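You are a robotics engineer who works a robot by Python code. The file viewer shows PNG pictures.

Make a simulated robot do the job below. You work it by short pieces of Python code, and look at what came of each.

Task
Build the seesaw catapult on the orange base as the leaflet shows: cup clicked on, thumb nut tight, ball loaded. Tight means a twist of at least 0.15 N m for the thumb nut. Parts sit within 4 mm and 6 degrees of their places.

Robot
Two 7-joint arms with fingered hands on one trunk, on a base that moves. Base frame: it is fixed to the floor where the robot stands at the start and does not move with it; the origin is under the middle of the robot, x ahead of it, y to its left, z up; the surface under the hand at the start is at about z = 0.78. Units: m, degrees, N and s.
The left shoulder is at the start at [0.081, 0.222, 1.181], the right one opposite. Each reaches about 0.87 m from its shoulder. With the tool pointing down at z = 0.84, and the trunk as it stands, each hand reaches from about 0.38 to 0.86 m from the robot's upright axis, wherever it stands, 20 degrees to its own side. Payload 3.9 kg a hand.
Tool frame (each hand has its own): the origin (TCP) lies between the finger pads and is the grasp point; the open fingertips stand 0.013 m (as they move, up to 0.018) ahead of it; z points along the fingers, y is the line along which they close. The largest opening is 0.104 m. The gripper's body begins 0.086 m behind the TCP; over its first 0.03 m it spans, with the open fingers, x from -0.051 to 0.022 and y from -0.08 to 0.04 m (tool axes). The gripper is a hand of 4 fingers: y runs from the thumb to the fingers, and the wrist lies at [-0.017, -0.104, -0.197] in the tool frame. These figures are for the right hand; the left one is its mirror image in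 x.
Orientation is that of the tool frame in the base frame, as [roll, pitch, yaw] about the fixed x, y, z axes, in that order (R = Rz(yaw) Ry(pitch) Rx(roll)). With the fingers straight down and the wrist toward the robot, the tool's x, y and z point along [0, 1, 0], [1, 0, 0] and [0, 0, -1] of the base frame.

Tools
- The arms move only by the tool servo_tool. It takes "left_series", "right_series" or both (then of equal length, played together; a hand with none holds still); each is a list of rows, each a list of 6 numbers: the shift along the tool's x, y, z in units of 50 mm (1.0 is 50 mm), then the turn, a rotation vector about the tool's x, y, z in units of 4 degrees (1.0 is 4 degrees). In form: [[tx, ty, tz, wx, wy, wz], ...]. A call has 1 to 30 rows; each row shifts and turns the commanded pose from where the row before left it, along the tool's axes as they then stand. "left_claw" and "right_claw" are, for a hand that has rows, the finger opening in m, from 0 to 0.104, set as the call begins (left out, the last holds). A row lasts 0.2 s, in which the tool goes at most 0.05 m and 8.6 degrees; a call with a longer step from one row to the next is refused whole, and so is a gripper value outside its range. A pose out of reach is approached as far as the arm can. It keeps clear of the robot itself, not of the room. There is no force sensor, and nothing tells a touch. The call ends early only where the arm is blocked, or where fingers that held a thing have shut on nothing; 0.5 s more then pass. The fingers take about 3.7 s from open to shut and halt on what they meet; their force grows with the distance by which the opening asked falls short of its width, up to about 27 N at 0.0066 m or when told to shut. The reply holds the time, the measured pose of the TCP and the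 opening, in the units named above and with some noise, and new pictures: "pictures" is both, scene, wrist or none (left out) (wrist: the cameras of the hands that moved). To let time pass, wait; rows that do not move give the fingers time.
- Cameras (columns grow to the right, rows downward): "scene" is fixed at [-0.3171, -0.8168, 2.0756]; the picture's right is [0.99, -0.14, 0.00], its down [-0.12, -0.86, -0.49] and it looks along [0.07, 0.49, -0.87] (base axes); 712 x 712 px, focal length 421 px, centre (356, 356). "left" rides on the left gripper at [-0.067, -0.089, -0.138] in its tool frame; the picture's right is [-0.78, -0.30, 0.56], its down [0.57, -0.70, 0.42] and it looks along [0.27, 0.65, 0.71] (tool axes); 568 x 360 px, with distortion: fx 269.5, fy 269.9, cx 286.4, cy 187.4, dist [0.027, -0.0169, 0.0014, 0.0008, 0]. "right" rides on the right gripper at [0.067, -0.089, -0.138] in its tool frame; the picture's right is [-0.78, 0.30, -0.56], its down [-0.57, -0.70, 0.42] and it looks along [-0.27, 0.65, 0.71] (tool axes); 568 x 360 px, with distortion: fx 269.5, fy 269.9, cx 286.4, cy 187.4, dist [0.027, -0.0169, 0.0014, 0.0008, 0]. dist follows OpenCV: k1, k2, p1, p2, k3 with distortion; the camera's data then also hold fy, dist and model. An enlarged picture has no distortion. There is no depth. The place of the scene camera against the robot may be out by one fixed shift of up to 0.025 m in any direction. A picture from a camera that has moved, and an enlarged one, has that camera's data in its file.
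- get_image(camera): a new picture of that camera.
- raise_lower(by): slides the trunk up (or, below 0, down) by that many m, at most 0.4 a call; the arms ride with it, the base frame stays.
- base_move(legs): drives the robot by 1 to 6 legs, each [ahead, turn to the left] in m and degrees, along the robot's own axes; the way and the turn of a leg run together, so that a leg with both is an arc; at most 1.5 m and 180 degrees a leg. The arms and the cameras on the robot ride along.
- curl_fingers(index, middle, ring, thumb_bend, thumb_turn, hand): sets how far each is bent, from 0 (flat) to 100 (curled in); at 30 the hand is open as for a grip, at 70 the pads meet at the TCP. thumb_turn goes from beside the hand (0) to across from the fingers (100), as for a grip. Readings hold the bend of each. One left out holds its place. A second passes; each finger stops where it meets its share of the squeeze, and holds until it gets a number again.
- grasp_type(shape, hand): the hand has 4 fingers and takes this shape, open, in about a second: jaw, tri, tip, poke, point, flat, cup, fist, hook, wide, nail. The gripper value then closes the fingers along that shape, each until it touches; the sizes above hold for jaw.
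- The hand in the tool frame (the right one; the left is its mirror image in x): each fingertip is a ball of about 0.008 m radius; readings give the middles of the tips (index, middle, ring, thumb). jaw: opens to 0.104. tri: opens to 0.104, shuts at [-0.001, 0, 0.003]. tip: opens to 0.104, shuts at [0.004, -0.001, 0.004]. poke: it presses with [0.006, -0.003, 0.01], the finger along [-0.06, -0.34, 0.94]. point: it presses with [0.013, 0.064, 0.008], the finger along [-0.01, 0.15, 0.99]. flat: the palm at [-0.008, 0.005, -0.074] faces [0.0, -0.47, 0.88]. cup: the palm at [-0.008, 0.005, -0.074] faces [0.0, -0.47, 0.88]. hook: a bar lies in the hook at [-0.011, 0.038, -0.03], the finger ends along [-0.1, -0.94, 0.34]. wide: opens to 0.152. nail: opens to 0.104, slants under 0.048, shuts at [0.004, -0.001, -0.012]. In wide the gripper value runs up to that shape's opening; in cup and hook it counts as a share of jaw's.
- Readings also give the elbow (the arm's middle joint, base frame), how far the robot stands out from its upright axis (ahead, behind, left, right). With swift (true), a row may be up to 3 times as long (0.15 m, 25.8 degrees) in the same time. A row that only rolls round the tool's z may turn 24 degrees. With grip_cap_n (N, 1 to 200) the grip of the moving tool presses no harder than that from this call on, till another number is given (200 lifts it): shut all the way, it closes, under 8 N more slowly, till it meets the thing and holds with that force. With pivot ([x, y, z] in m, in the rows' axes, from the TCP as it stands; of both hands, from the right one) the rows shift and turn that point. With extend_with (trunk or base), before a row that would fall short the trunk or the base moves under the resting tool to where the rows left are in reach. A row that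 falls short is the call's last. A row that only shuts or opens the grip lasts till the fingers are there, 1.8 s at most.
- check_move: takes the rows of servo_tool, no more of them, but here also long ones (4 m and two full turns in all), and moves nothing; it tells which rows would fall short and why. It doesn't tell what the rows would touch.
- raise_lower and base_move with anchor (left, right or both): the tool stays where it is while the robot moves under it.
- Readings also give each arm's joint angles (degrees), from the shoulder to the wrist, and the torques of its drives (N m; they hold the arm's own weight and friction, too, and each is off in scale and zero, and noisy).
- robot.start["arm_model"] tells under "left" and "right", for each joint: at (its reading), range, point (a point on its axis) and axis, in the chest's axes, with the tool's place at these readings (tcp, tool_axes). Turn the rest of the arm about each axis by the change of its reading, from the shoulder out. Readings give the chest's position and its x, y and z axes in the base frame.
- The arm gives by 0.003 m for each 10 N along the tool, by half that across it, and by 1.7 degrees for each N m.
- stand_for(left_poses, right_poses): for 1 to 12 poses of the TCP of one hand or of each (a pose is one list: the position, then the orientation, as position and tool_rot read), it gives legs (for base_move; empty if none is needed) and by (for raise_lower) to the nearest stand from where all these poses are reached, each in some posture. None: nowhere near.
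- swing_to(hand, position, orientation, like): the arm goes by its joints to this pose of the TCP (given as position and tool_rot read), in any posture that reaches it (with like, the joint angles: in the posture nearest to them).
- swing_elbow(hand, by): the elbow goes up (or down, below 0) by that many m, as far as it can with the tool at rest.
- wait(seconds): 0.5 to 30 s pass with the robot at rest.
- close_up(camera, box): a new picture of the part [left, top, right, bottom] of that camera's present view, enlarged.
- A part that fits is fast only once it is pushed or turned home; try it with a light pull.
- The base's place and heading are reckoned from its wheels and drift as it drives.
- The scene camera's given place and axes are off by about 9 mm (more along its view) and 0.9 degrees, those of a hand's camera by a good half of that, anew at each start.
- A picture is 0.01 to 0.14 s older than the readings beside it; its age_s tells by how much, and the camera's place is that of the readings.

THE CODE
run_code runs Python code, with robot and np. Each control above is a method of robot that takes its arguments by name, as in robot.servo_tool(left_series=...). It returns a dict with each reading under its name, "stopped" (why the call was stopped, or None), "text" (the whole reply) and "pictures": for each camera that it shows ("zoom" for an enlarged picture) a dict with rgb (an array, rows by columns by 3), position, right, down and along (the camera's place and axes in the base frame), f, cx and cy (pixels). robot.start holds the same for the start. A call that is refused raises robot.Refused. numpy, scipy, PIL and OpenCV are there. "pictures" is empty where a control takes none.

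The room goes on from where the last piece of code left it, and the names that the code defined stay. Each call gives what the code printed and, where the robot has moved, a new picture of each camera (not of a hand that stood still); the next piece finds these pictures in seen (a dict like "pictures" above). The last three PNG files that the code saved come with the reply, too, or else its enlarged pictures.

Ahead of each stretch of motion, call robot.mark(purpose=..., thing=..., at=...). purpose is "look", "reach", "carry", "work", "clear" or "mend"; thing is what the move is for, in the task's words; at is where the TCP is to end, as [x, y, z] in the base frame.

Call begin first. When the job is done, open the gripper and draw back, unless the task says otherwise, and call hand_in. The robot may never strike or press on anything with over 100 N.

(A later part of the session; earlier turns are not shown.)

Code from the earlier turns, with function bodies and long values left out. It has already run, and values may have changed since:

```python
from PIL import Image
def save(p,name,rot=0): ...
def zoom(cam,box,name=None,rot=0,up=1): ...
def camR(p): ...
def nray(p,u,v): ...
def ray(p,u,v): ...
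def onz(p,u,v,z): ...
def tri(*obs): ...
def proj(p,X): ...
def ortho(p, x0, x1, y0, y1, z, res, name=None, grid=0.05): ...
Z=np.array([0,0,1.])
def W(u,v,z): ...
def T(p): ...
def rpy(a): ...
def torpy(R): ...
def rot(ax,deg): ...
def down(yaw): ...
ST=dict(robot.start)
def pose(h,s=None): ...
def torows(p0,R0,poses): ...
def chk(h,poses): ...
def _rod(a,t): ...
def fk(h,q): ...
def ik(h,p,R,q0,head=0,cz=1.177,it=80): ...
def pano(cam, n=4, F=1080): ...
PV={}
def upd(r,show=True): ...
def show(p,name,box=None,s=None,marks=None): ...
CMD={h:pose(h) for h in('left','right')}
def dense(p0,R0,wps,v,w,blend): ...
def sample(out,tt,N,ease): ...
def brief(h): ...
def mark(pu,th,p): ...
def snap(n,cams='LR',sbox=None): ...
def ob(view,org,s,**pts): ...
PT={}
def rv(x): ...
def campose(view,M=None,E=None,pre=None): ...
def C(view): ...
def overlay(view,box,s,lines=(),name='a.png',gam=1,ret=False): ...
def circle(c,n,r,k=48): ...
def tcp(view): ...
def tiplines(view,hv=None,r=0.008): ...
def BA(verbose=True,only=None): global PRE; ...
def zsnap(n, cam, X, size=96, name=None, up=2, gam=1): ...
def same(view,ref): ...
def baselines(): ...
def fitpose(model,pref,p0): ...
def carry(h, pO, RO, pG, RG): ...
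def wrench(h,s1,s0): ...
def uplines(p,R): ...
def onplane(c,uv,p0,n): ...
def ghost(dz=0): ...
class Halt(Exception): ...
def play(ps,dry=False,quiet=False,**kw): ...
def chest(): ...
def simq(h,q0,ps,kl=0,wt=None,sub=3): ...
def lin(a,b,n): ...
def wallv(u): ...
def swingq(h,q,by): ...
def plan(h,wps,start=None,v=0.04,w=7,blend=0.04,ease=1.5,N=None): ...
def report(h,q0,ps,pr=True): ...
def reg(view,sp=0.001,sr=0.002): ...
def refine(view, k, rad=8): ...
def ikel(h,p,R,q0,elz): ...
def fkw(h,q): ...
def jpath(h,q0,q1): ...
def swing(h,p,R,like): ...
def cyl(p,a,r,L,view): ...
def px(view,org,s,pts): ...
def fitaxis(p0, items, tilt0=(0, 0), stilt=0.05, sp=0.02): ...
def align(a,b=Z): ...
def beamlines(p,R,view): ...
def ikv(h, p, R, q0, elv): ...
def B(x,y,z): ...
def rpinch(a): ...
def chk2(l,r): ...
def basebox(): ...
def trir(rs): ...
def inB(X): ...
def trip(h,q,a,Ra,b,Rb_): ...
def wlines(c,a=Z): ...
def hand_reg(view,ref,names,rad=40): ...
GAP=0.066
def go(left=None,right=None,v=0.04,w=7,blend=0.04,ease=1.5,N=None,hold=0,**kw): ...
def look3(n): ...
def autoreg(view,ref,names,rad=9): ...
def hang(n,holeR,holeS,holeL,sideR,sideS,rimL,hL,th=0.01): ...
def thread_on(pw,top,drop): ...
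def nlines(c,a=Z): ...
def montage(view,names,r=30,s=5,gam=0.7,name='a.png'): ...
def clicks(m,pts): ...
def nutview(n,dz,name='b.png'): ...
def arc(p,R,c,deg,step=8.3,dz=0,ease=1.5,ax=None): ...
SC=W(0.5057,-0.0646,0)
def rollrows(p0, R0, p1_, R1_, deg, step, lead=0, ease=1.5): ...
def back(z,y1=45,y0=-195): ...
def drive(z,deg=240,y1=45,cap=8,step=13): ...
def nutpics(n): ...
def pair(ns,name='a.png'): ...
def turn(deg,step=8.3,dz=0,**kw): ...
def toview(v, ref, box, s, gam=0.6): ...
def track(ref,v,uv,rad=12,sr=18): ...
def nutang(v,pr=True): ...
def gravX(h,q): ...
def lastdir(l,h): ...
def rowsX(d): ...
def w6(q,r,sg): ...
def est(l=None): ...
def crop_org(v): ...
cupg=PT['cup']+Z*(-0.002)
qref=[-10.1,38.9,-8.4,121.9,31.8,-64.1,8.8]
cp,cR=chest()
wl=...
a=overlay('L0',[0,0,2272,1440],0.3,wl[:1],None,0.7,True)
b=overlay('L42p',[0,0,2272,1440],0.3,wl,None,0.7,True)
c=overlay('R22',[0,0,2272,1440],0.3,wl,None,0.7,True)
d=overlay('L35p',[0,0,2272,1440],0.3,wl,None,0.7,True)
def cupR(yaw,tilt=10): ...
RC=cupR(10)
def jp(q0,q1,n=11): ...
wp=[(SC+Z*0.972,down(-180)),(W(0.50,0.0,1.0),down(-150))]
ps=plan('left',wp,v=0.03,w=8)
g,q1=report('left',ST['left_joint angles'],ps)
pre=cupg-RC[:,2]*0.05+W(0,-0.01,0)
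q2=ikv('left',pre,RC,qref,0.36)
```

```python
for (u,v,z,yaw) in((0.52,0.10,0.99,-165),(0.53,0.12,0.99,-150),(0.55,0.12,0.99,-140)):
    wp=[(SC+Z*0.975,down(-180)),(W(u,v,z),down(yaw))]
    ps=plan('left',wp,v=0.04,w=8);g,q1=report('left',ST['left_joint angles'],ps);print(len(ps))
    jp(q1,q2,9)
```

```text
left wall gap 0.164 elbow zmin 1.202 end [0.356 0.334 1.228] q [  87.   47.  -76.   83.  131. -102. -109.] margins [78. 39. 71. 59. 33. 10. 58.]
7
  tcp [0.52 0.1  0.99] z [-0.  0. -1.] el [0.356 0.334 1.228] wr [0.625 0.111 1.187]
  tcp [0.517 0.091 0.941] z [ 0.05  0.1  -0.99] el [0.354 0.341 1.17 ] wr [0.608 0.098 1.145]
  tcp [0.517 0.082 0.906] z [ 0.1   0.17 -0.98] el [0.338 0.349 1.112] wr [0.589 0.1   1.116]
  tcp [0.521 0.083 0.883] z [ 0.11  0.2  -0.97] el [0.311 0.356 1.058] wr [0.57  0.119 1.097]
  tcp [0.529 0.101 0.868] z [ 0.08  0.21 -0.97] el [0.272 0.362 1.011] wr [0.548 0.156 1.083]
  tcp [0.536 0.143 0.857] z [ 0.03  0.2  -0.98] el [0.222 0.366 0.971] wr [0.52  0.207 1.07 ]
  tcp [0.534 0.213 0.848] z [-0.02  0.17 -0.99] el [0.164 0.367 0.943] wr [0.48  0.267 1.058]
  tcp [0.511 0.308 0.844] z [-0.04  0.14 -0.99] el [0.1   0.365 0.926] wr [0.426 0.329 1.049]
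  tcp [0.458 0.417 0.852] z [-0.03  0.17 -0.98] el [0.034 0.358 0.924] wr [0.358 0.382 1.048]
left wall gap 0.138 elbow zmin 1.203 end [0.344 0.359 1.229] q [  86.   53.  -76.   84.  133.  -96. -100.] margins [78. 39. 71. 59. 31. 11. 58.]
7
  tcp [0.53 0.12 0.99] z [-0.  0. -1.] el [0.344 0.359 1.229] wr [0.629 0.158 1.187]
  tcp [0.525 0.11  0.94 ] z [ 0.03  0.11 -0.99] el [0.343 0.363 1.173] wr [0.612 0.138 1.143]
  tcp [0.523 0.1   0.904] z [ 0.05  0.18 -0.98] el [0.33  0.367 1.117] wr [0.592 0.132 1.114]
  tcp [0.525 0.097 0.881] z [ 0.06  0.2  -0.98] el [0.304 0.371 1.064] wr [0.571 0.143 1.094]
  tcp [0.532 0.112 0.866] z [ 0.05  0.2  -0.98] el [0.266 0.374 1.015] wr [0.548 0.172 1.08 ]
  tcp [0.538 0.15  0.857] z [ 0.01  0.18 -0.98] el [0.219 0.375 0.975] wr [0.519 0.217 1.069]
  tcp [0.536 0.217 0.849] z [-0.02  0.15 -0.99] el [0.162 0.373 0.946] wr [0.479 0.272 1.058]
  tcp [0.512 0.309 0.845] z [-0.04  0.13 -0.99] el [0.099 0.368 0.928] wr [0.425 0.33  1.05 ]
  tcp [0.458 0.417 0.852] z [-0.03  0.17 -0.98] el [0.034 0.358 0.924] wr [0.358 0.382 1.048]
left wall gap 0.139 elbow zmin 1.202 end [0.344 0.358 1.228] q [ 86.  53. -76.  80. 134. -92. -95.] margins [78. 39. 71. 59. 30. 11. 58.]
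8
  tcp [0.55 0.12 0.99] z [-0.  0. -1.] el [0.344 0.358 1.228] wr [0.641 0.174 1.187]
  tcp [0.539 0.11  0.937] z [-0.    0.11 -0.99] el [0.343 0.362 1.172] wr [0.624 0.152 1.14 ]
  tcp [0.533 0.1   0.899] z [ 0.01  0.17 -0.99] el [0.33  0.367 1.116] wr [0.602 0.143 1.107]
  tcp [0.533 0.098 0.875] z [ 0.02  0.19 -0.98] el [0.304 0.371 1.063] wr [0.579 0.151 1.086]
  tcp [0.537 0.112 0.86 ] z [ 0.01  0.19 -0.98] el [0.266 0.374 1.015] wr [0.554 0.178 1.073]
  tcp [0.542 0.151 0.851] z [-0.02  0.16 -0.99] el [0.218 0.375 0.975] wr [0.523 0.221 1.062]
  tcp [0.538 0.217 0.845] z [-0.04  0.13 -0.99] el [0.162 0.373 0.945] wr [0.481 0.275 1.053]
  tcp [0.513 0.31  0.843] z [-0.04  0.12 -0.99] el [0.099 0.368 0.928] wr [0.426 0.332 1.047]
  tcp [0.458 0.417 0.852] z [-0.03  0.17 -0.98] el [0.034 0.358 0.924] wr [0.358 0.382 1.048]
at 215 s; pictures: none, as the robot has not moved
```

```python
pre=cupg-RC[:,2]*0.06+W(0,-0.008,0)
q2=ikv('left',pre,RC,qref,0.36)
wp=[(SC+Z*0.978,down(-176),0.02),(W(0.53,0.12,0.99),down(-150))]
ps=[CMD['left']]+plan('left',wp,v=0.04,w=8,blend=0.015)
g,q1=report('left',ST['left_joint angles'],ps);assert g>GAP
mark('clear','thumb nut',ps[-1][0])
play({'left':ps},left_claw=0.046)
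Q=[np.array(ST['left_joint angles'])*(1-t)+q2*t for t in np.linspace(0,1,21)];cp,cR=chest()
P=np.array([T(cp+cR@fk('left',q)[0]) for q in Q]);E=np.array([T(cp+cR@fk('left',q)[2][3]) for q in Q])
print(P.min(0),P.max(0),E.max(0))
assert P[:,1].min()>0.07 and P[:,2].min()>0.84 and E[:,1].max()<0.41
mark('reach','cup',cupg)
swing('left',pre,RC,q2);brief('right')
snap('67','LR')
```

```text
left wall gap 0.138 elbow zmin 1.196 end [0.344 0.359 1.229] q [  86.   53.  -76.   84.  133.  -96. -100.] margins [78. 39. 70. 58. 31. 12. 57.]
["left joints allow a turn about the tool's z of: [90.0, -280.0]"]
left t 218.2 T [0.53   0.1183 0.9891] meas-cmd mm [ 0.  -1.7 -0.9] deg [-0.1   0.17  0.2 ] open 0.0472 q [85.8, 53.1, -75.9, 83.9, 133.5, -95.5, -100.1] elbow [0.344 0.361 1.229] cz 1.1773
   tips [[-0.0101, 0.0305, 0.0035], [0.0108, 0.0312, 0.0028], [0.03, -0.0071, -0.0543], [0.0011, -0.0324, 0.0029]] tq [17.84, 4.42, 8.74, -0.75, 0.13, -0.29, 0.05]
[0.4579 0.0956 0.854 ] [0.5389 0.417  0.9896] [0.344  0.3744 1.2282]
left t 221.7 T [0.4582 0.4176 0.8612] meas-cmd mm [-0.1 -0.1 -0.7] deg [-0.36 -0.26 -0.03] open 0.0472 q [-11.6, 26.7, 7.2, 127.0, 12.2, -81.2, 12.3] elbow [0.041 0.356 0.919] cz 1.1768
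   tips [[-0.0101, 0.0305, 0.0035], [0.0108, 0.0312, 0.0028], [0.03, -0.0071, -0.0543], [0.0011, -0.0324, 0.0029]] tq [5.39, 6.7, 4.75, 7.37, -0.98, 0.51, 0.09]
right t 221.7 T [ 0.5089 -0.3338  0.8921] meas-cmd mm [ 0.7 -0.3 -0.5] deg [ 0.09 -0.02 -0.19] open 0.014 q [-10.3, 52.1, 10.5, 103.1, 106.7, -56.3, 25.2] elbow [ 0.051 -0.456  1.002] cz 1.1768
   tips [[0.0074, 0.0106, 0.0047], [-0.0108, -0.0016, -0.0566], [-0.0305, -0.0046, -0.0649], [0.0001, -0.0182, 0.0021]] tq [6.62, 11.41, 6.38, 4.81, 0.25, 0.35, -0.01]
at 222 s; pictures: scene, left, L.png, R.png
```

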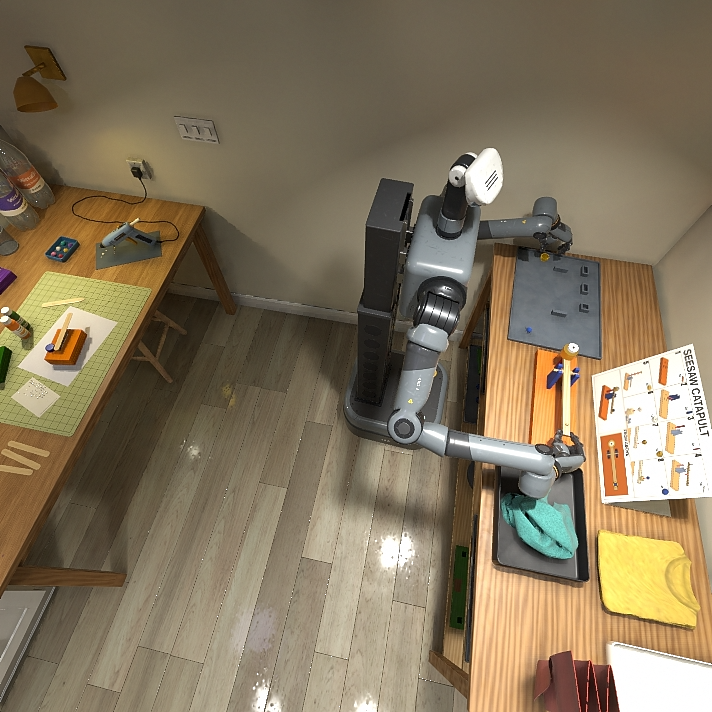

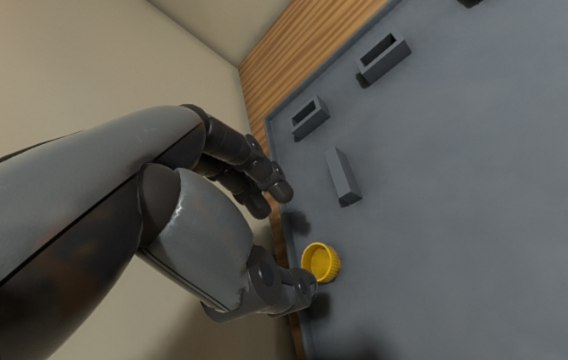

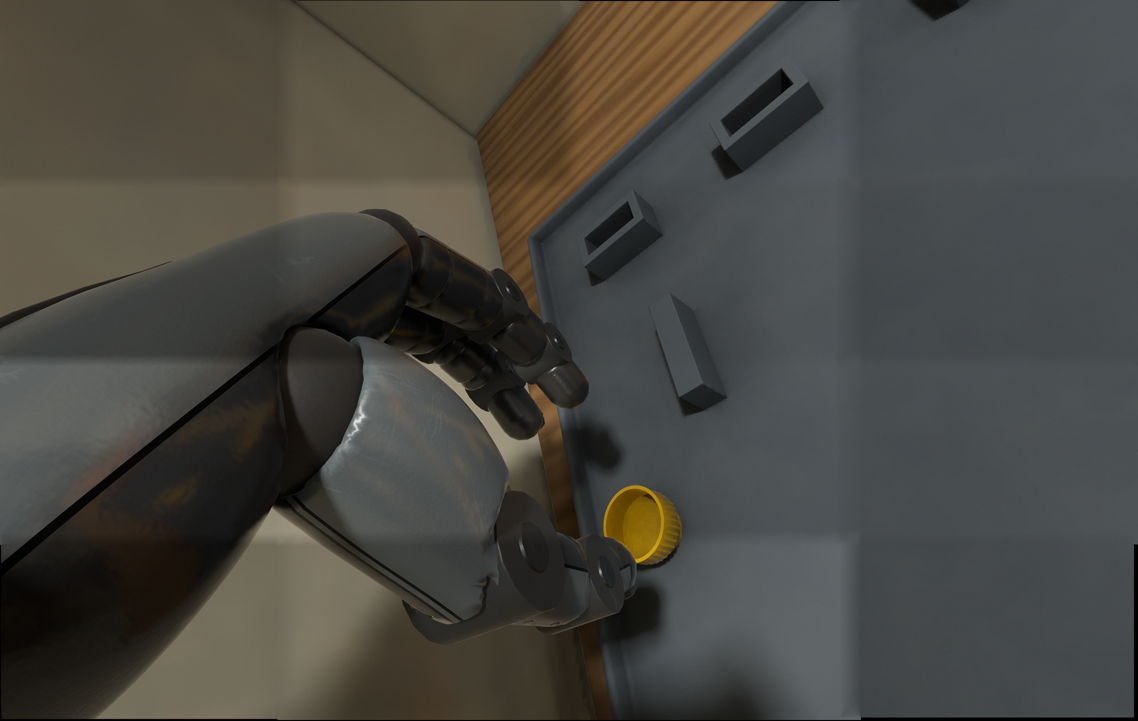

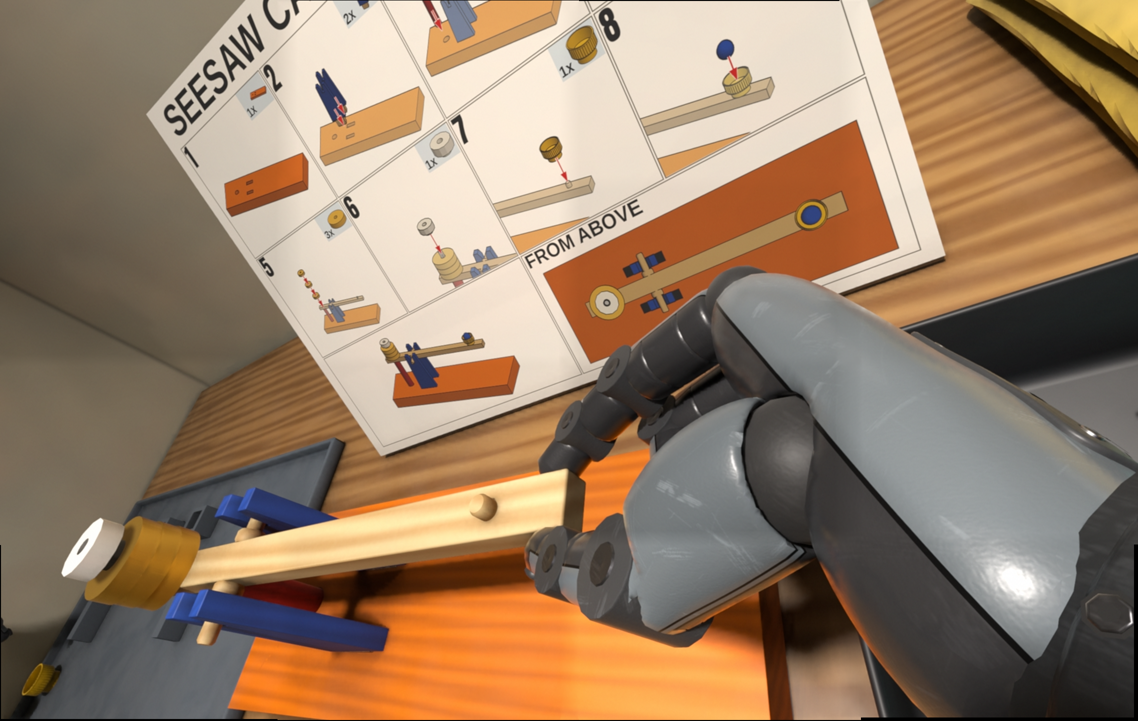

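```python
def cuplines(c,a=Z): return [circle(c,a,0.0153),circle(c-a*0.0125,a,0.0153),circle(c-a*0.0203,a,0.010),c[None]]
overlay('L67',[1170,930,1410,1170],4,cuplines(PT['cup']),'a.png',0.7)
print([v for v in PV if v[0]=='R' and not PV[v].get('z')])
rs=[v for v in PV if v[0]=='R' and not PV[v].get('z')][-4:]
ims=[overlay(v,[900,820,1250,1220],1.7,[],None,0.6,True) for v in rs]
Image.fromarray(np.vstack([np.hstack(ims[:2]),np.hstack(ims[2:])])).save('b.png');print(rs)
```

```text
['R0', 'R1', 'R2', 'R20', 'R21', 'R22', 'R25', 'R67']
['R21', 'R22', 'R25', 'R67']
at 222 s; pictures: a.png, b.png
```

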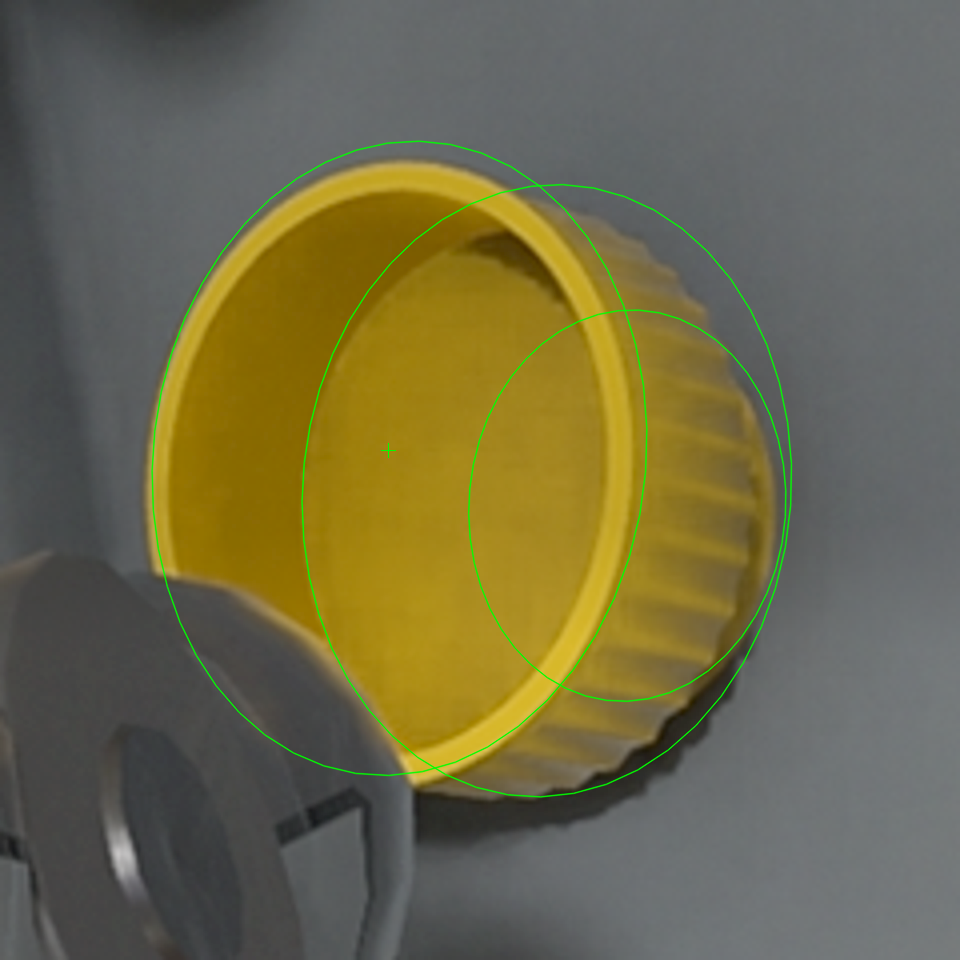

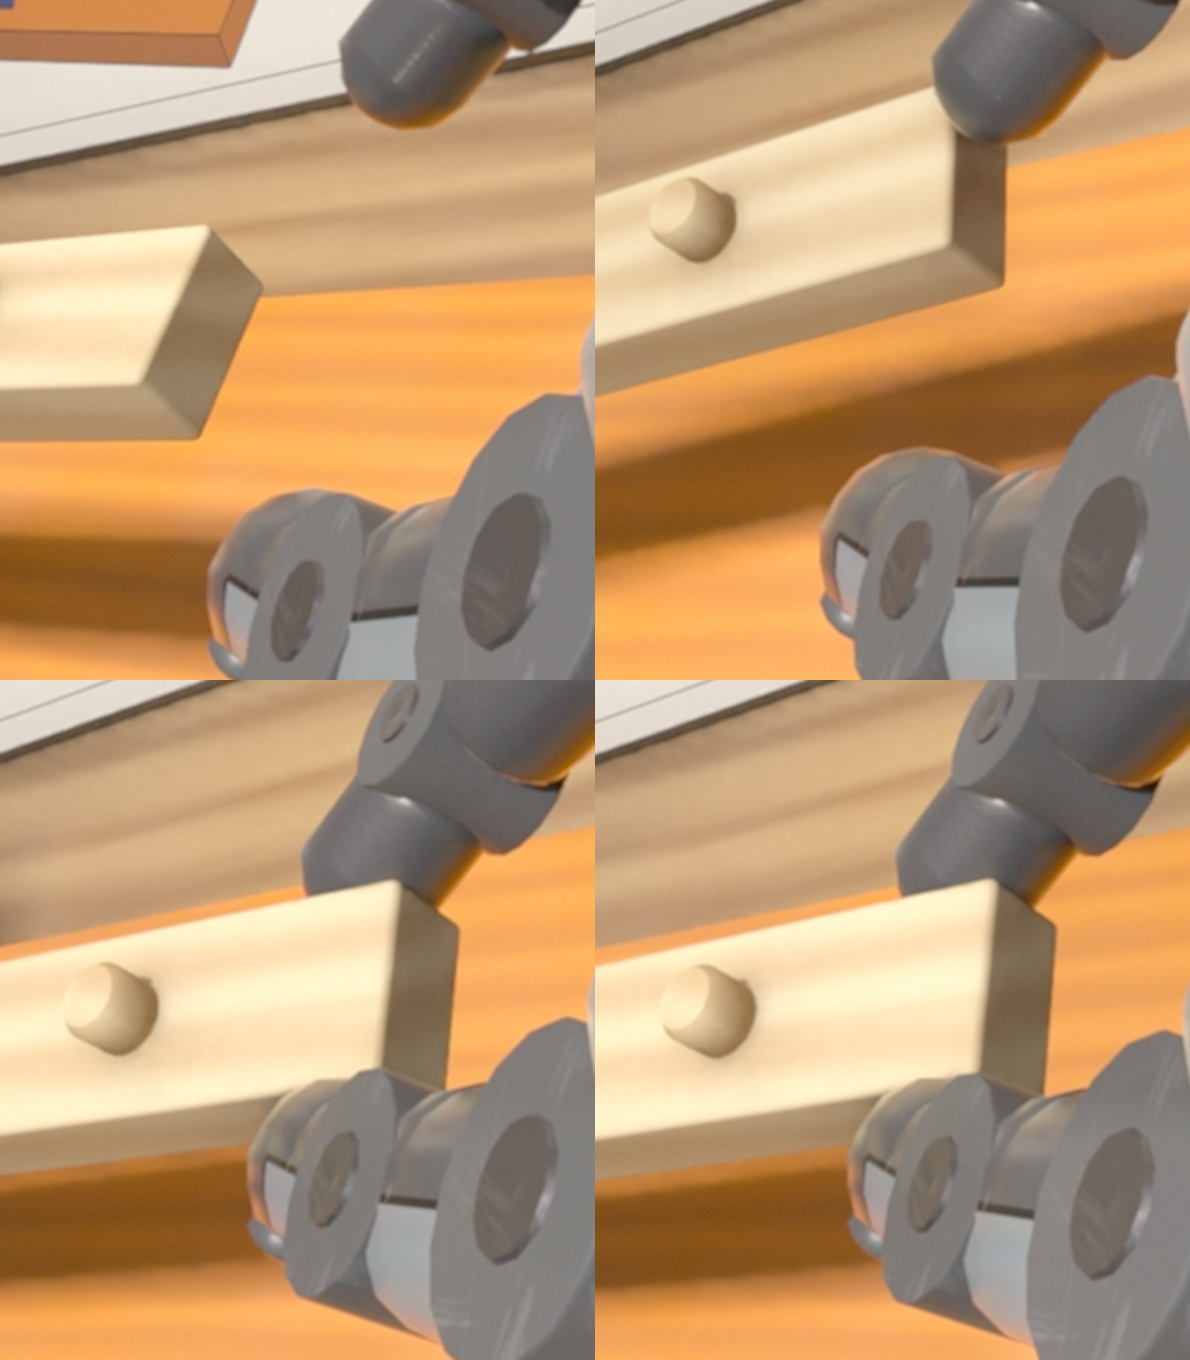

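```python
rays=px('L67',(1170,930),4,[(400,160),(147,480),(632,440),(240,240),(560,235),(560,690),(440,777),(607,322)])
cc,_=fitaxis(PT['cup'],[('rim',rays,0,0.015)],stilt=0.001,sp=0.001)
o=C('L67')['position'];cc=o+(cc-o)*(PT['cup'][2]-o[2])/(cc[2]-o[2]);print(T(cc))
# middle of the three tips 5 mm under the rim
cupg=cc-Z*0.005-RC@np.array([0.0006,0,0.0035]);print(T(cupg))
ps=plan('left',[(cupg+Z*0.022+W(0,-0.002,0),RC,0.02),(cupg+Z*0.0004,RC,0.009)],blend=0.012)
g,_=report('left',ST['left_joint angles'],ps);assert g>GAP
mark('reach','cup',cupg);play({'left':ps},left_claw=0.042)
zsnap('L68','left',cc,110)
overlay('L68',[0,0,568,356],2.2,cuplines(cc)+tiplines('L68'),'a.png',0.6)
zsnap('R68','right',cc+Z*0.03,110,'b.png',2.2,0.6)
```

```text
p [0.4558 0.4363 0.8054] axis deg [-0.  0.] res mm [ 0.09  0.03 -0.05  0.04  0.08  0.17  0.07 -0.11] sd [0.43 0.3  0.67 1.   1.  ]
[0.456  0.4367 0.8048]
[0.4562 0.4355 0.8032]
left wall gap 0.125 elbow zmin 0.919 end [0.022 0.347 0.919] q [-15.  25.   6. 120.  10. -71.  11.] margins [ 51.  48. 140.  18. 152.  35. 160.]
["left joints allow a turn about the tool's z of: [220.0, -200.0]"]
left t 223.4 T [0.4566 0.4355 0.8044] meas-cmd mm [0.4 0.  0.8] deg [-0.18 -0.13 -0.22] open 0.0428 q [-14.7, 25.0, 6.4, 119.7, 10.9, -70.7, 10.2] elbow [0.022 0.346 0.917] cz 1.1768
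   tips [[-0.0094, 0.0281, 0.0045], [0.012, 0.0293, 0.0043], [0.03, -0.0071, -0.0543], [-0.0001, -0.0308, 0.0039]] tq [3.8, 6.02, 4.78, 7.43, -1.07, 0.74, 0.13]
at 223 s; pictures: scene, left, a.png, b.png
```

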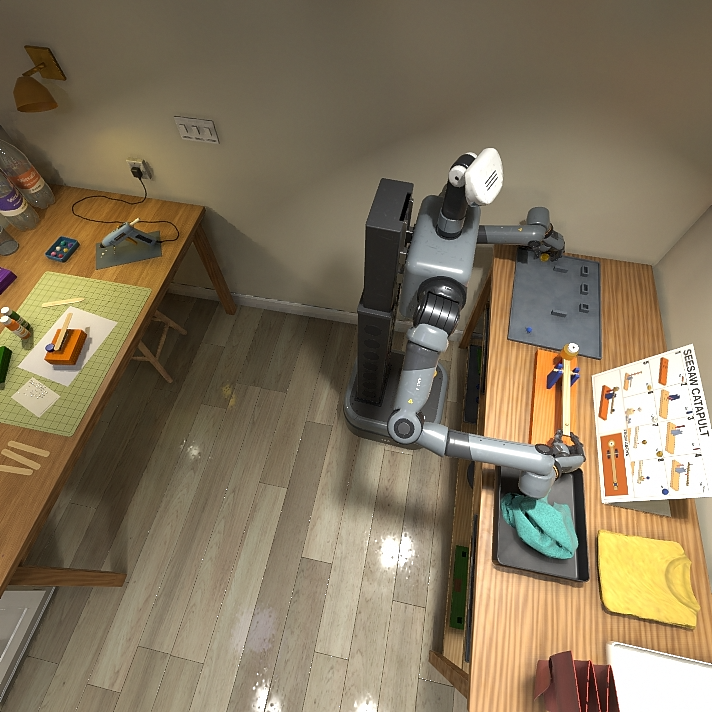

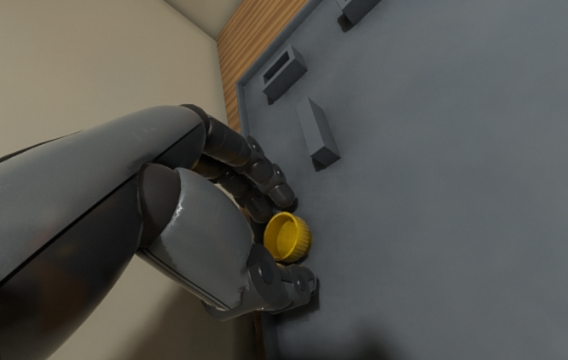

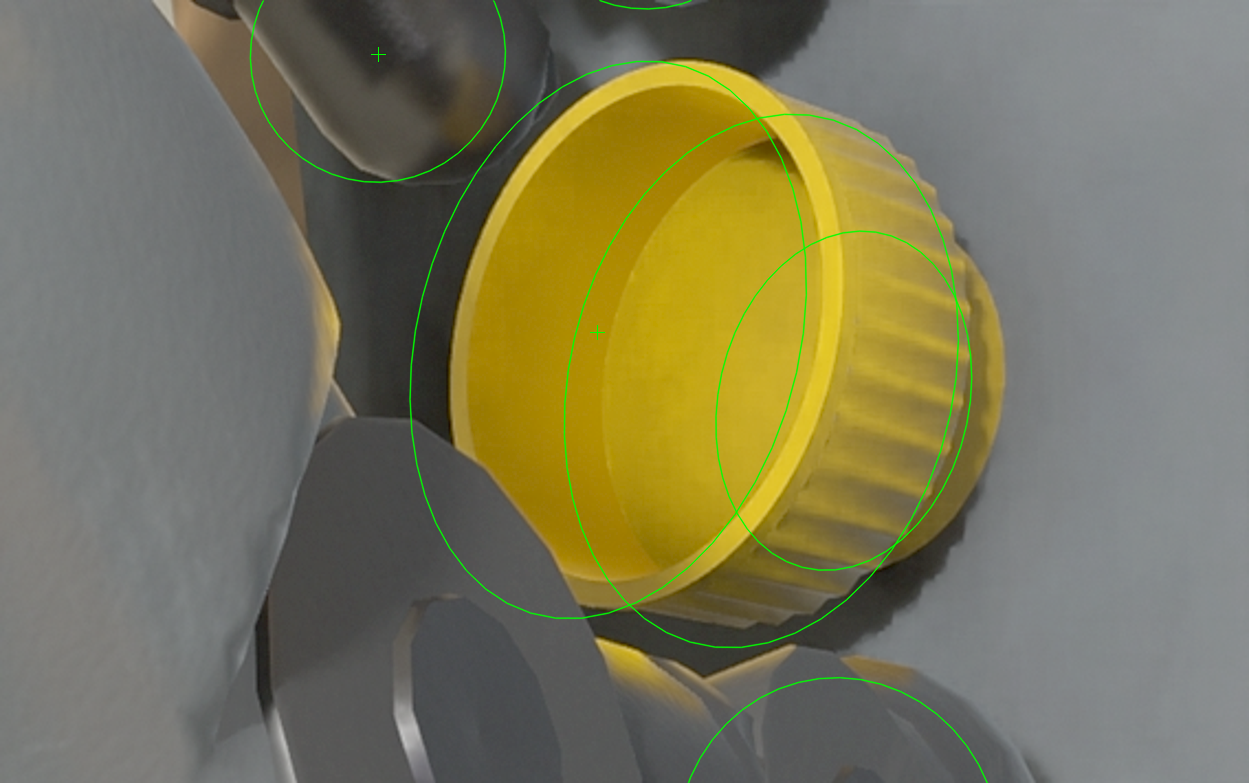

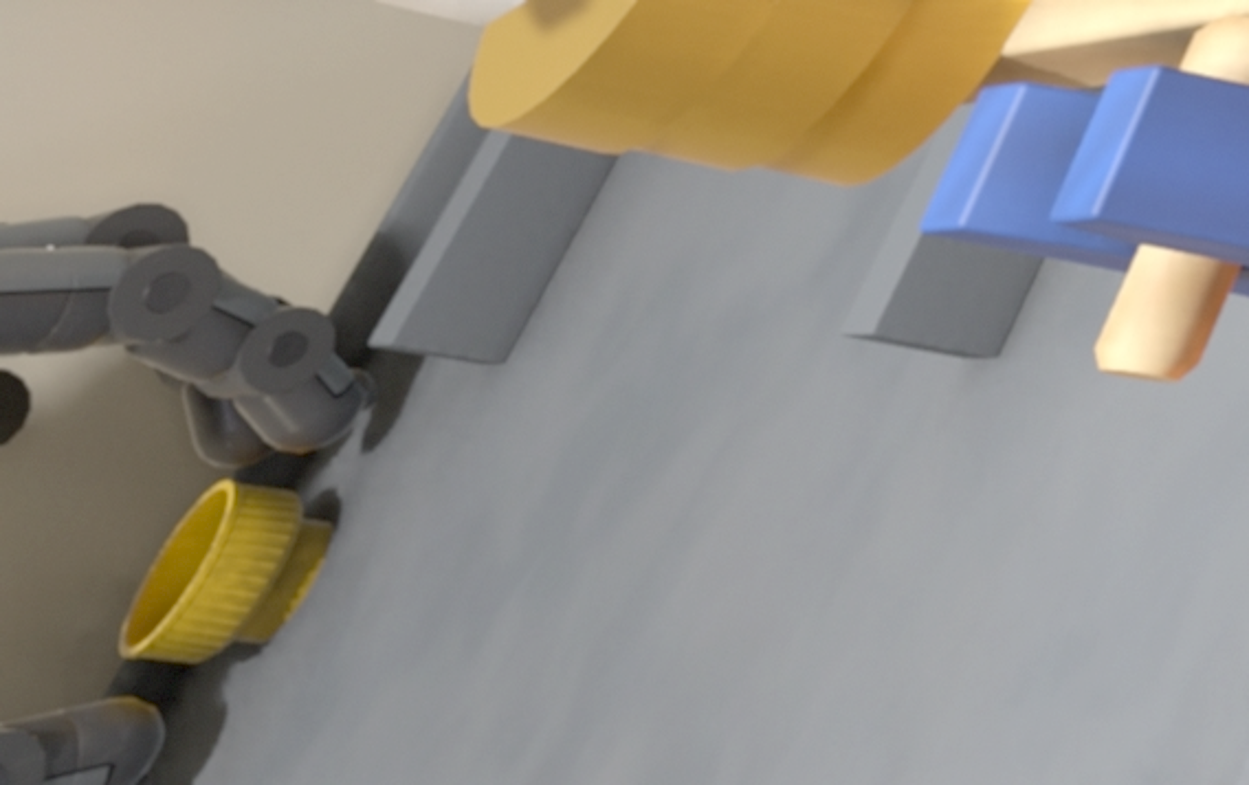

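```python
r68=px('L68',(0,0),2.2,[(688,59),(450,385),(844,290),(540,140),(800,120),(770,515),(640,606),(478,240),(828,400)])
p,R=tcp('L68')
for rad in(0.0149,0.015,0.0151):
    c2,_=fitaxis(cc,[('rim',r68,0,rad)],stilt=0.001,sp=0.01);print('tool',(R.T@(c2-p)*1000).round(1),'rel T',(T(c2-p)*1000).round(1))
    c3,_=fitaxis(cc,[('rim',rays,0,rad)],stilt=0.001,sp=0.01)
same('R68','R64')
tips=[p+R@np.array(t) for t in([-0.009,0.0285,0.0038],[0.011,0.0288,0.0038],[0,-0.030,0.0034])];o=C('R68')['position']
PT['cupx']=cc;ob('R68',(0,0),2.2,cupx=(178,569));reg('R68',0.0001,0.01)
overlay('R68',[0,100,240,356],3.5,cuplines(cc)+[circle(t,t-o,0.008) for t in tips],'b.png',0.6)
```

```text
p [0.4549 0.4337 0.8049] axis deg [0. 0.] res mm [ 0.03  0.02 -0.08 -0.1   0.04  0.02 -0.01  0.05  0.03] sd [0.62 0.36 0.7  1.   1.  ]
tool [-1.4 -2.  -0.7] rel T [-1.7 -1.8  0.5]
p [0.455  0.4351 0.8073] axis deg [-0.  0.] res mm [ 0.07 -0.04 -0.07 -0.01  0.07  0.12 -0.01 -0.12] sd [0.68 0.45 1.08 1.   1.  ]
p [0.4554 0.4344 0.8041] axis deg [0. 0.] res mm [ 0.03  0.02 -0.09 -0.1   0.04  0.02 -0.01  0.05  0.03] sd [0.62 0.36 0.7  1.   1.  ]
tool [-1.  -1.4  0.1] rel T [-1.3 -1.2 -0.3]
p [0.4555 0.4359 0.8061] axis deg [-0.  0.] res mm [ 0.07 -0.05 -0.07 -0.01  0.07  0.11 -0.01 -0.12] sd [0.68 0.45 1.08 1.   1.  ]
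p [0.4558 0.435  0.8033] axis deg [0. 0.] res mm [ 0.03  0.02 -0.09 -0.1   0.04  0.02 -0.01  0.05  0.03] sd [0.62 0.36 0.7  1.   1.  ]
tool [-0.5 -0.9  1. ] rel T [-0.8 -0.5 -1.1]
p [0.4559 0.4366 0.805 ] axis deg [-0.  0.] res mm [ 0.07 -0.05 -0.07 -0.01  0.07  0.11 -0.01 -0.13] sd [0.68 0.45 1.08 1.   1.  ]
reg R68 [ 0.  -0.1  0.   3.6 -0.9  1.9] res [-0. -0.]
at 223 s; pictures: b.png
```

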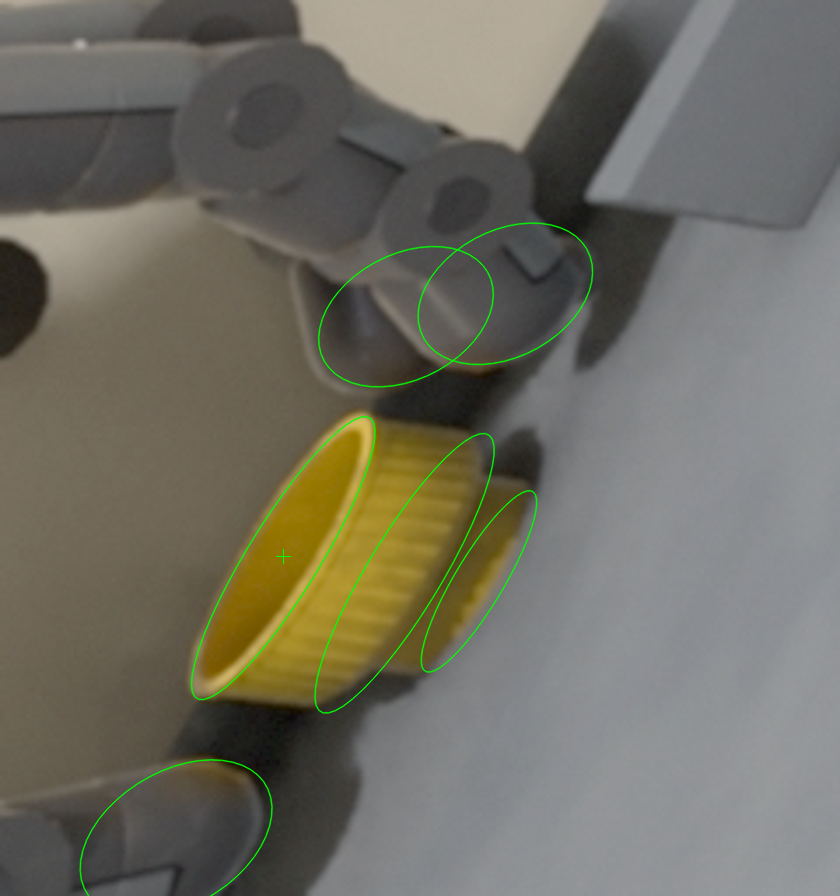

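```python
pg=CMD['left'][0]-Z*0.0024+W(-0.0007,-0.0010,0)
mark('reach','cup',pg)
play({'left':[(pg,RC)]},left_claw=0.034)
play({'left':[(pg,RC)]},left_claw=0,grip_cap_n=12)
zsnap('L69','left',cc,110)
overlay('L69',[0,0,568,356],2.2,[],'a.png',0.6)
zsnap('R69','right',cc+Z*0.03,110);overlay('R69',[0,100,240,356],3.5,[],'b.png',0.6)
```

```text
["left joints allow a turn about the tool's z of: [220.0, -200.0]"]
left t 224.1 T [0.4569 0.4335 0.8013] meas-cmd mm [ 1.4 -1.   0.1] deg [-0.18 -0.13 -0.22] open 0.0336 q [-15.0, 24.7, 6.2, 119.7, 10.5, -70.4, 10.3] elbow [0.022 0.344 0.916] cz 1.1768
   tips [[-0.0084, 0.0233, 0.0039], [0.0109, 0.0237, 0.0031], [0.03, -0.0071, -0.0543], [-0.0013, -0.022, 0.0024]] tq [4.44, 5.76, 4.74, 7.61, -0.93, 0.76, 0.07]
["left joints allow a turn about the tool's z of: [220.0, -200.0]"]
left t 225.4 T [0.4571 0.434  0.8012] meas-cmd mm [ 1.6 -0.5  0. ] deg [-0.18 -0.13 -0.22] open 0.0207 q [-15.0, 24.8, 6.2, 119.7, 10.6, -70.4, 10.3] elbow [0.022 0.344 0.916] cz 1.1768
   tips [[-0.0078, 0.0147, 0.0047], [0.0109, 0.0185, 0.0038], [0.0293, -0.0069, -0.0587], [-0.0007, -0.0218, 0.0034]] tq [4.36, 6.33, 4.61, 7.5, -0.96, 0.66, 0.02]
at 225 s; pictures: scene, left, a.png, b.png
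```

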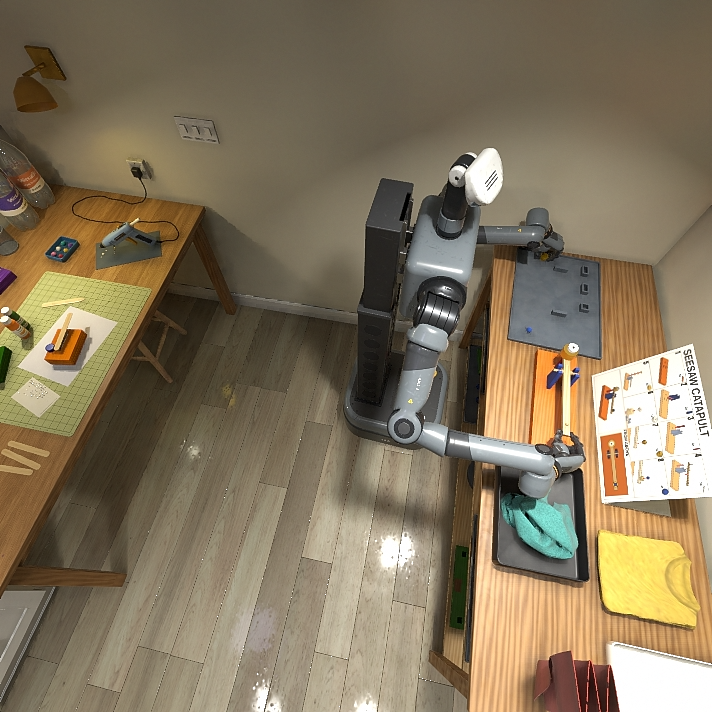

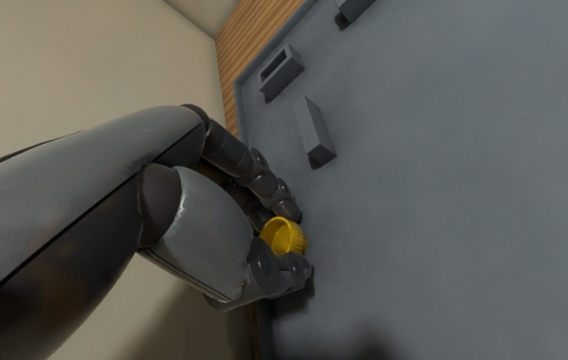

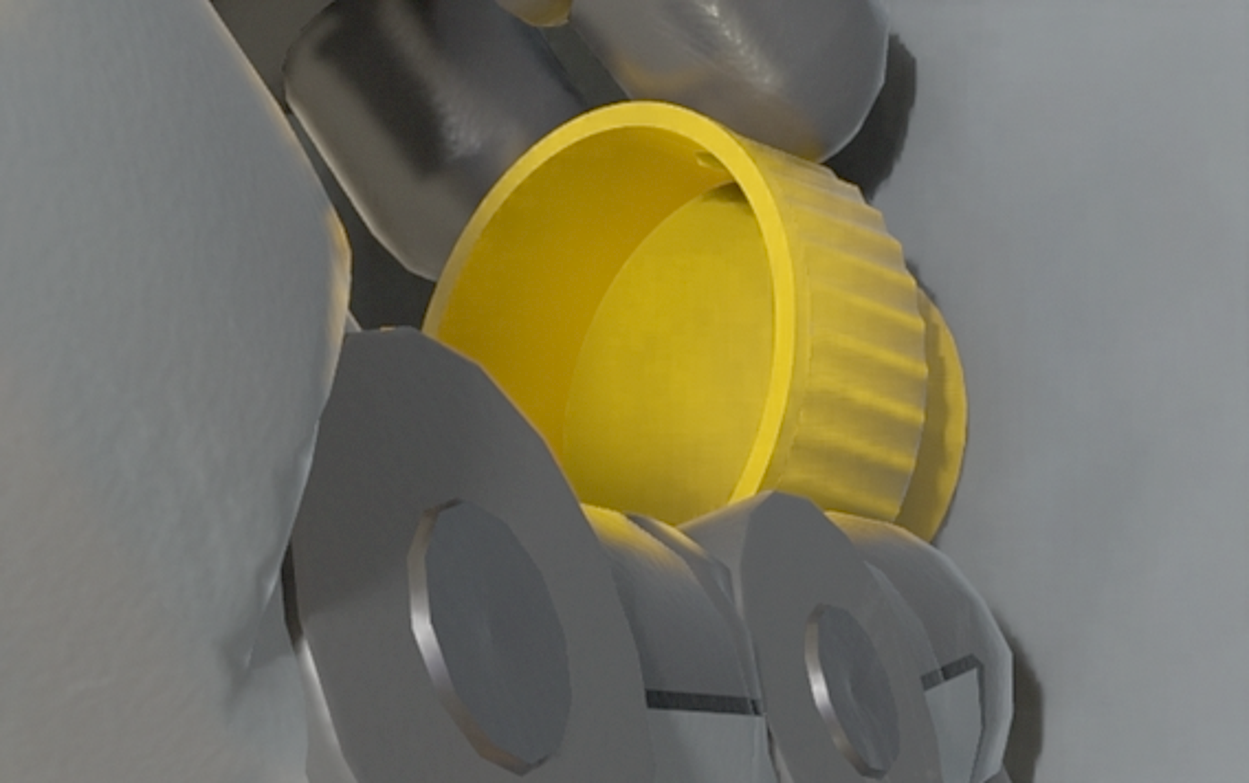

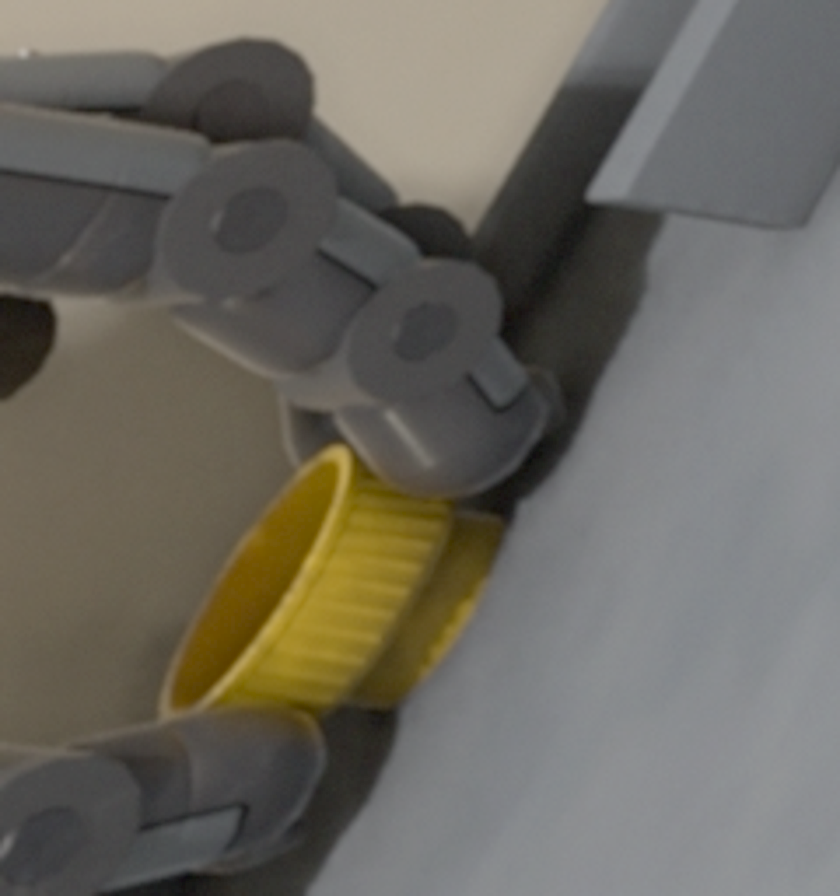

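```python
def cupfit(v,rim,foot,s=2.2,c0=None):
    p,R=tcp(v);it=[('rim',px(v,(0,0),s,rim),0,0.01505)]
    if foot: it.append(('rim',px(v,(0,0),s,foot),-HF,RF))
    c,a=fitaxis(p if c0 is None else c0,it,stilt=0.2,sp=0.01);print('tool',(R.T@(c-p)*1000).round(2),'axis',(R.T@a).round(4));return R.T@(c-p),R.T@a
HF,RF=0.0195,0.0102
cupfit('L68',[(688,59),(450,385),(844,290),(540,140),(800,120),(770,515),(640,606),(478,240),(828,400)],[(1005,370),(988,283),(985,480),(930,548)])
cT,aT=cupfit('L69',[(640,100),(422,328),(794,310),(520,158),(750,152),(760,485),(455,243),(785,400),(785,228)],[(968,405),(950,325),(958,480),(935,538)])
peg=B(0,-0.178,0.0117);print(T(peg))
RP=cupR(-40)
wp=[(pg+Z*0.05+W(0,-0.012,0),RC,0.02),(W(0.49,0.17,0.985),cupR(5)),(W(0.50,-0.14,0.995),cupR(-28)),(peg+Z*0.045,RP)]
ps=plan('left',wp,v=0.042,w=7,blend=0.06);print(len(ps));report('left',ST['left_joint angles'],ps)
for p,R in ps: print(T(p).round(3),end=' ')
play({'left':ps},dry=True);
```

```text
p [0.455  0.434  0.8047] axis deg [0.83 0.11] res mm [ 0.01 -0.05 -0.07 -0.03 -0.03  0.06 -0.11  0.09  0.07 -0.18  0.07  0.1   0.06] sd [ 0.49  0.29  0.6   9.   10.9 ]
tool [-1.21 -1.87 -0.47] axis [ 0.1696  0.0164 -0.9854]
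p [0.4533 0.4366 0.8066] axis deg [1.62 0.26] res mm [-0.09  0.03 -0.07 -0.06  0.08  0.05  0.07 -0.06  0.03 -0.01  0.08 -0.06  0.02] sd [ 0.67  0.35  0.76 11.72 12.12]
tool [ 4.03 -3.22 -4.78] axis [ 0.1699  0.0303 -0.985 ]
[ 0.5051 -0.3048  0.9054]
23
left wall gap 0.129 elbow zmin 0.911 end [0.28  0.054 1.044] q [ 60. -22. -51.  65.  10. -82.  33.] margins [ 51.   1.  96.   9. 153.  -1. 138.]
[0.456 0.433 0.808] [0.456 0.429 0.825] [0.456 0.421 0.844] [0.458 0.401 0.863] [0.463 0.365 0.882] [0.468 0.329 0.901] [0.473 0.293 0.92 ] [0.478 0.258 0.939] [0.483 0.222 0.958] [0.487 0.185 0.973] [0.49  0.147 0.983] [0.492 0.107 0.987] [0.493 0.066 0.988] [0.495 0.025 0.99 ] [ 0.496 -0.015  0.991] [ 0.497 -0.056  0.992] [ 0.499 -0.097  0.993] [ 0.5   -0.137  0.991] [ 0.501 -0.177  0.984] [ 0.502 -0.216  0.974] [ 0.504 -0.256  0.964] [ 0.505 -0.292  0.954] [ 0.505 -0.305  0.95 ] 23 rows ['every row is in reach']
at 225 s; pictures: scene
```

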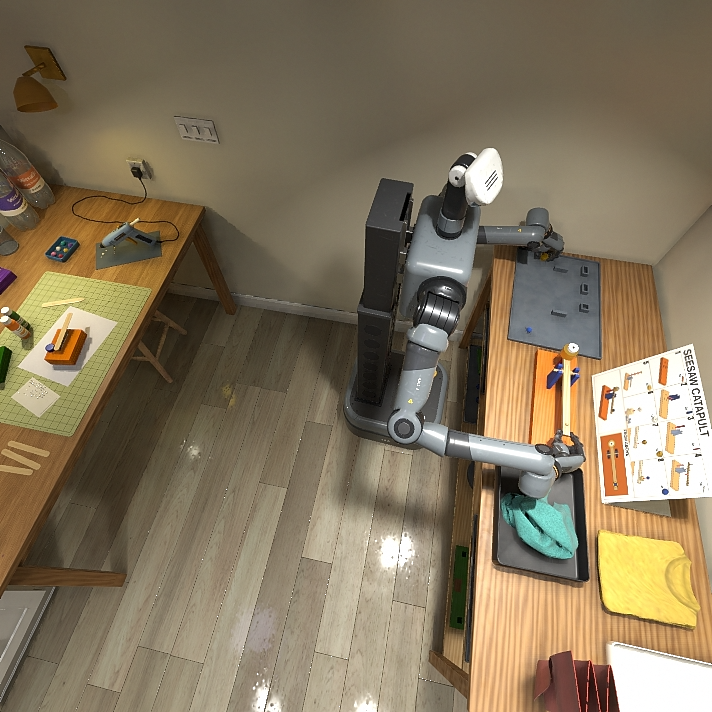

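```python
cT=np.array([0.0042,-0.003,-0.003])
pre=peg+Z*(0.0195+0.016)-RP@cT
wp=[(pg+Z*0.05+W(0,-0.012,0),RC,0.02),(W(0.505,0.15,0.98),cupR(3)),(W(0.51,-0.15,0.987),cupR(-30)),(pre+Z*0.02,RP),(pre,RP,0.012)]
ps=plan('left',wp,v=0.042,w=7,blend=0.05);print(len(ps));g,_=report('left',ST['left_joint angles'],ps);assert g>GAP
print(min(T(p)[2] for p,R in ps if -0.125<T(p)[1]<0))
r=robot.check_move(left_series=torows(*CMD['left'],ps));assert 'every row is in reach' in r['text'],r['text']
mark('carry','cup',pre-Z*0.022)
play({'left':ps,'right':[CMD['right']]*len(ps)},left_claw=0,right_claw=0,grip_cap_n=20)
snap('70','LR')
```

```text
24
left wall gap 0.129 elbow zmin 0.910 end [0.276 0.051 1.042] q [ 60. -23. -52.  62.   9. -80.  34.] margins [ 51.   0.  95.  11. 153.   2. 138.]
0.9843353472097275
["left joints allow a turn about the tool's z of: [60.0, -20.0]", "right joints allow a turn about the tool's z of: [140.0, -100.0]"]
left t 230.7 T [ 0.5042 -0.3103  0.9378] meas-cmd mm [-0.9 -0.7  0.6] deg [-0.05 -0.22  0.07] open 0.0181 q [86.2, -4.9, -79.8, 70.9, 45.0, -69.0, 58.5] elbow [0.348 0.089 1.144] cz 1.1771
   tips [[-0.0075, 0.0139, 0.0051], [0.0103, 0.0182, 0.0028], [0.03, -0.0035, -0.0651], [-0.0007, -0.0218, 0.0034]] tq [13.11, 2.57, 9.1, 0.97, -1.36, 0.35, 0.13]
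right t 230.7 T [ 0.5088 -0.3342  0.8921] meas-cmd mm [ 0.6 -0.6 -0.5] deg [ 0.2  -0.04 -0.2 ] open 0.0117 q [-10.2, 52.1, 10.4, 103.0, 106.7, -56.3, 25.1] elbow [ 0.053 -0.454  1.002] cz 1.1771
   tips [[0.0074, 0.0106, 0.0047], [-0.0108, -0.0016, -0.0566], [-0.0305, -0.0046, -0.0649], [0.0004, -0.0186, 0.0027]] tq [6.34, 10.95, 5.75, 4.91, 0.19, 0.32, -0.05]
at 231 s; pictures: scene, left, L.png, R.png
```

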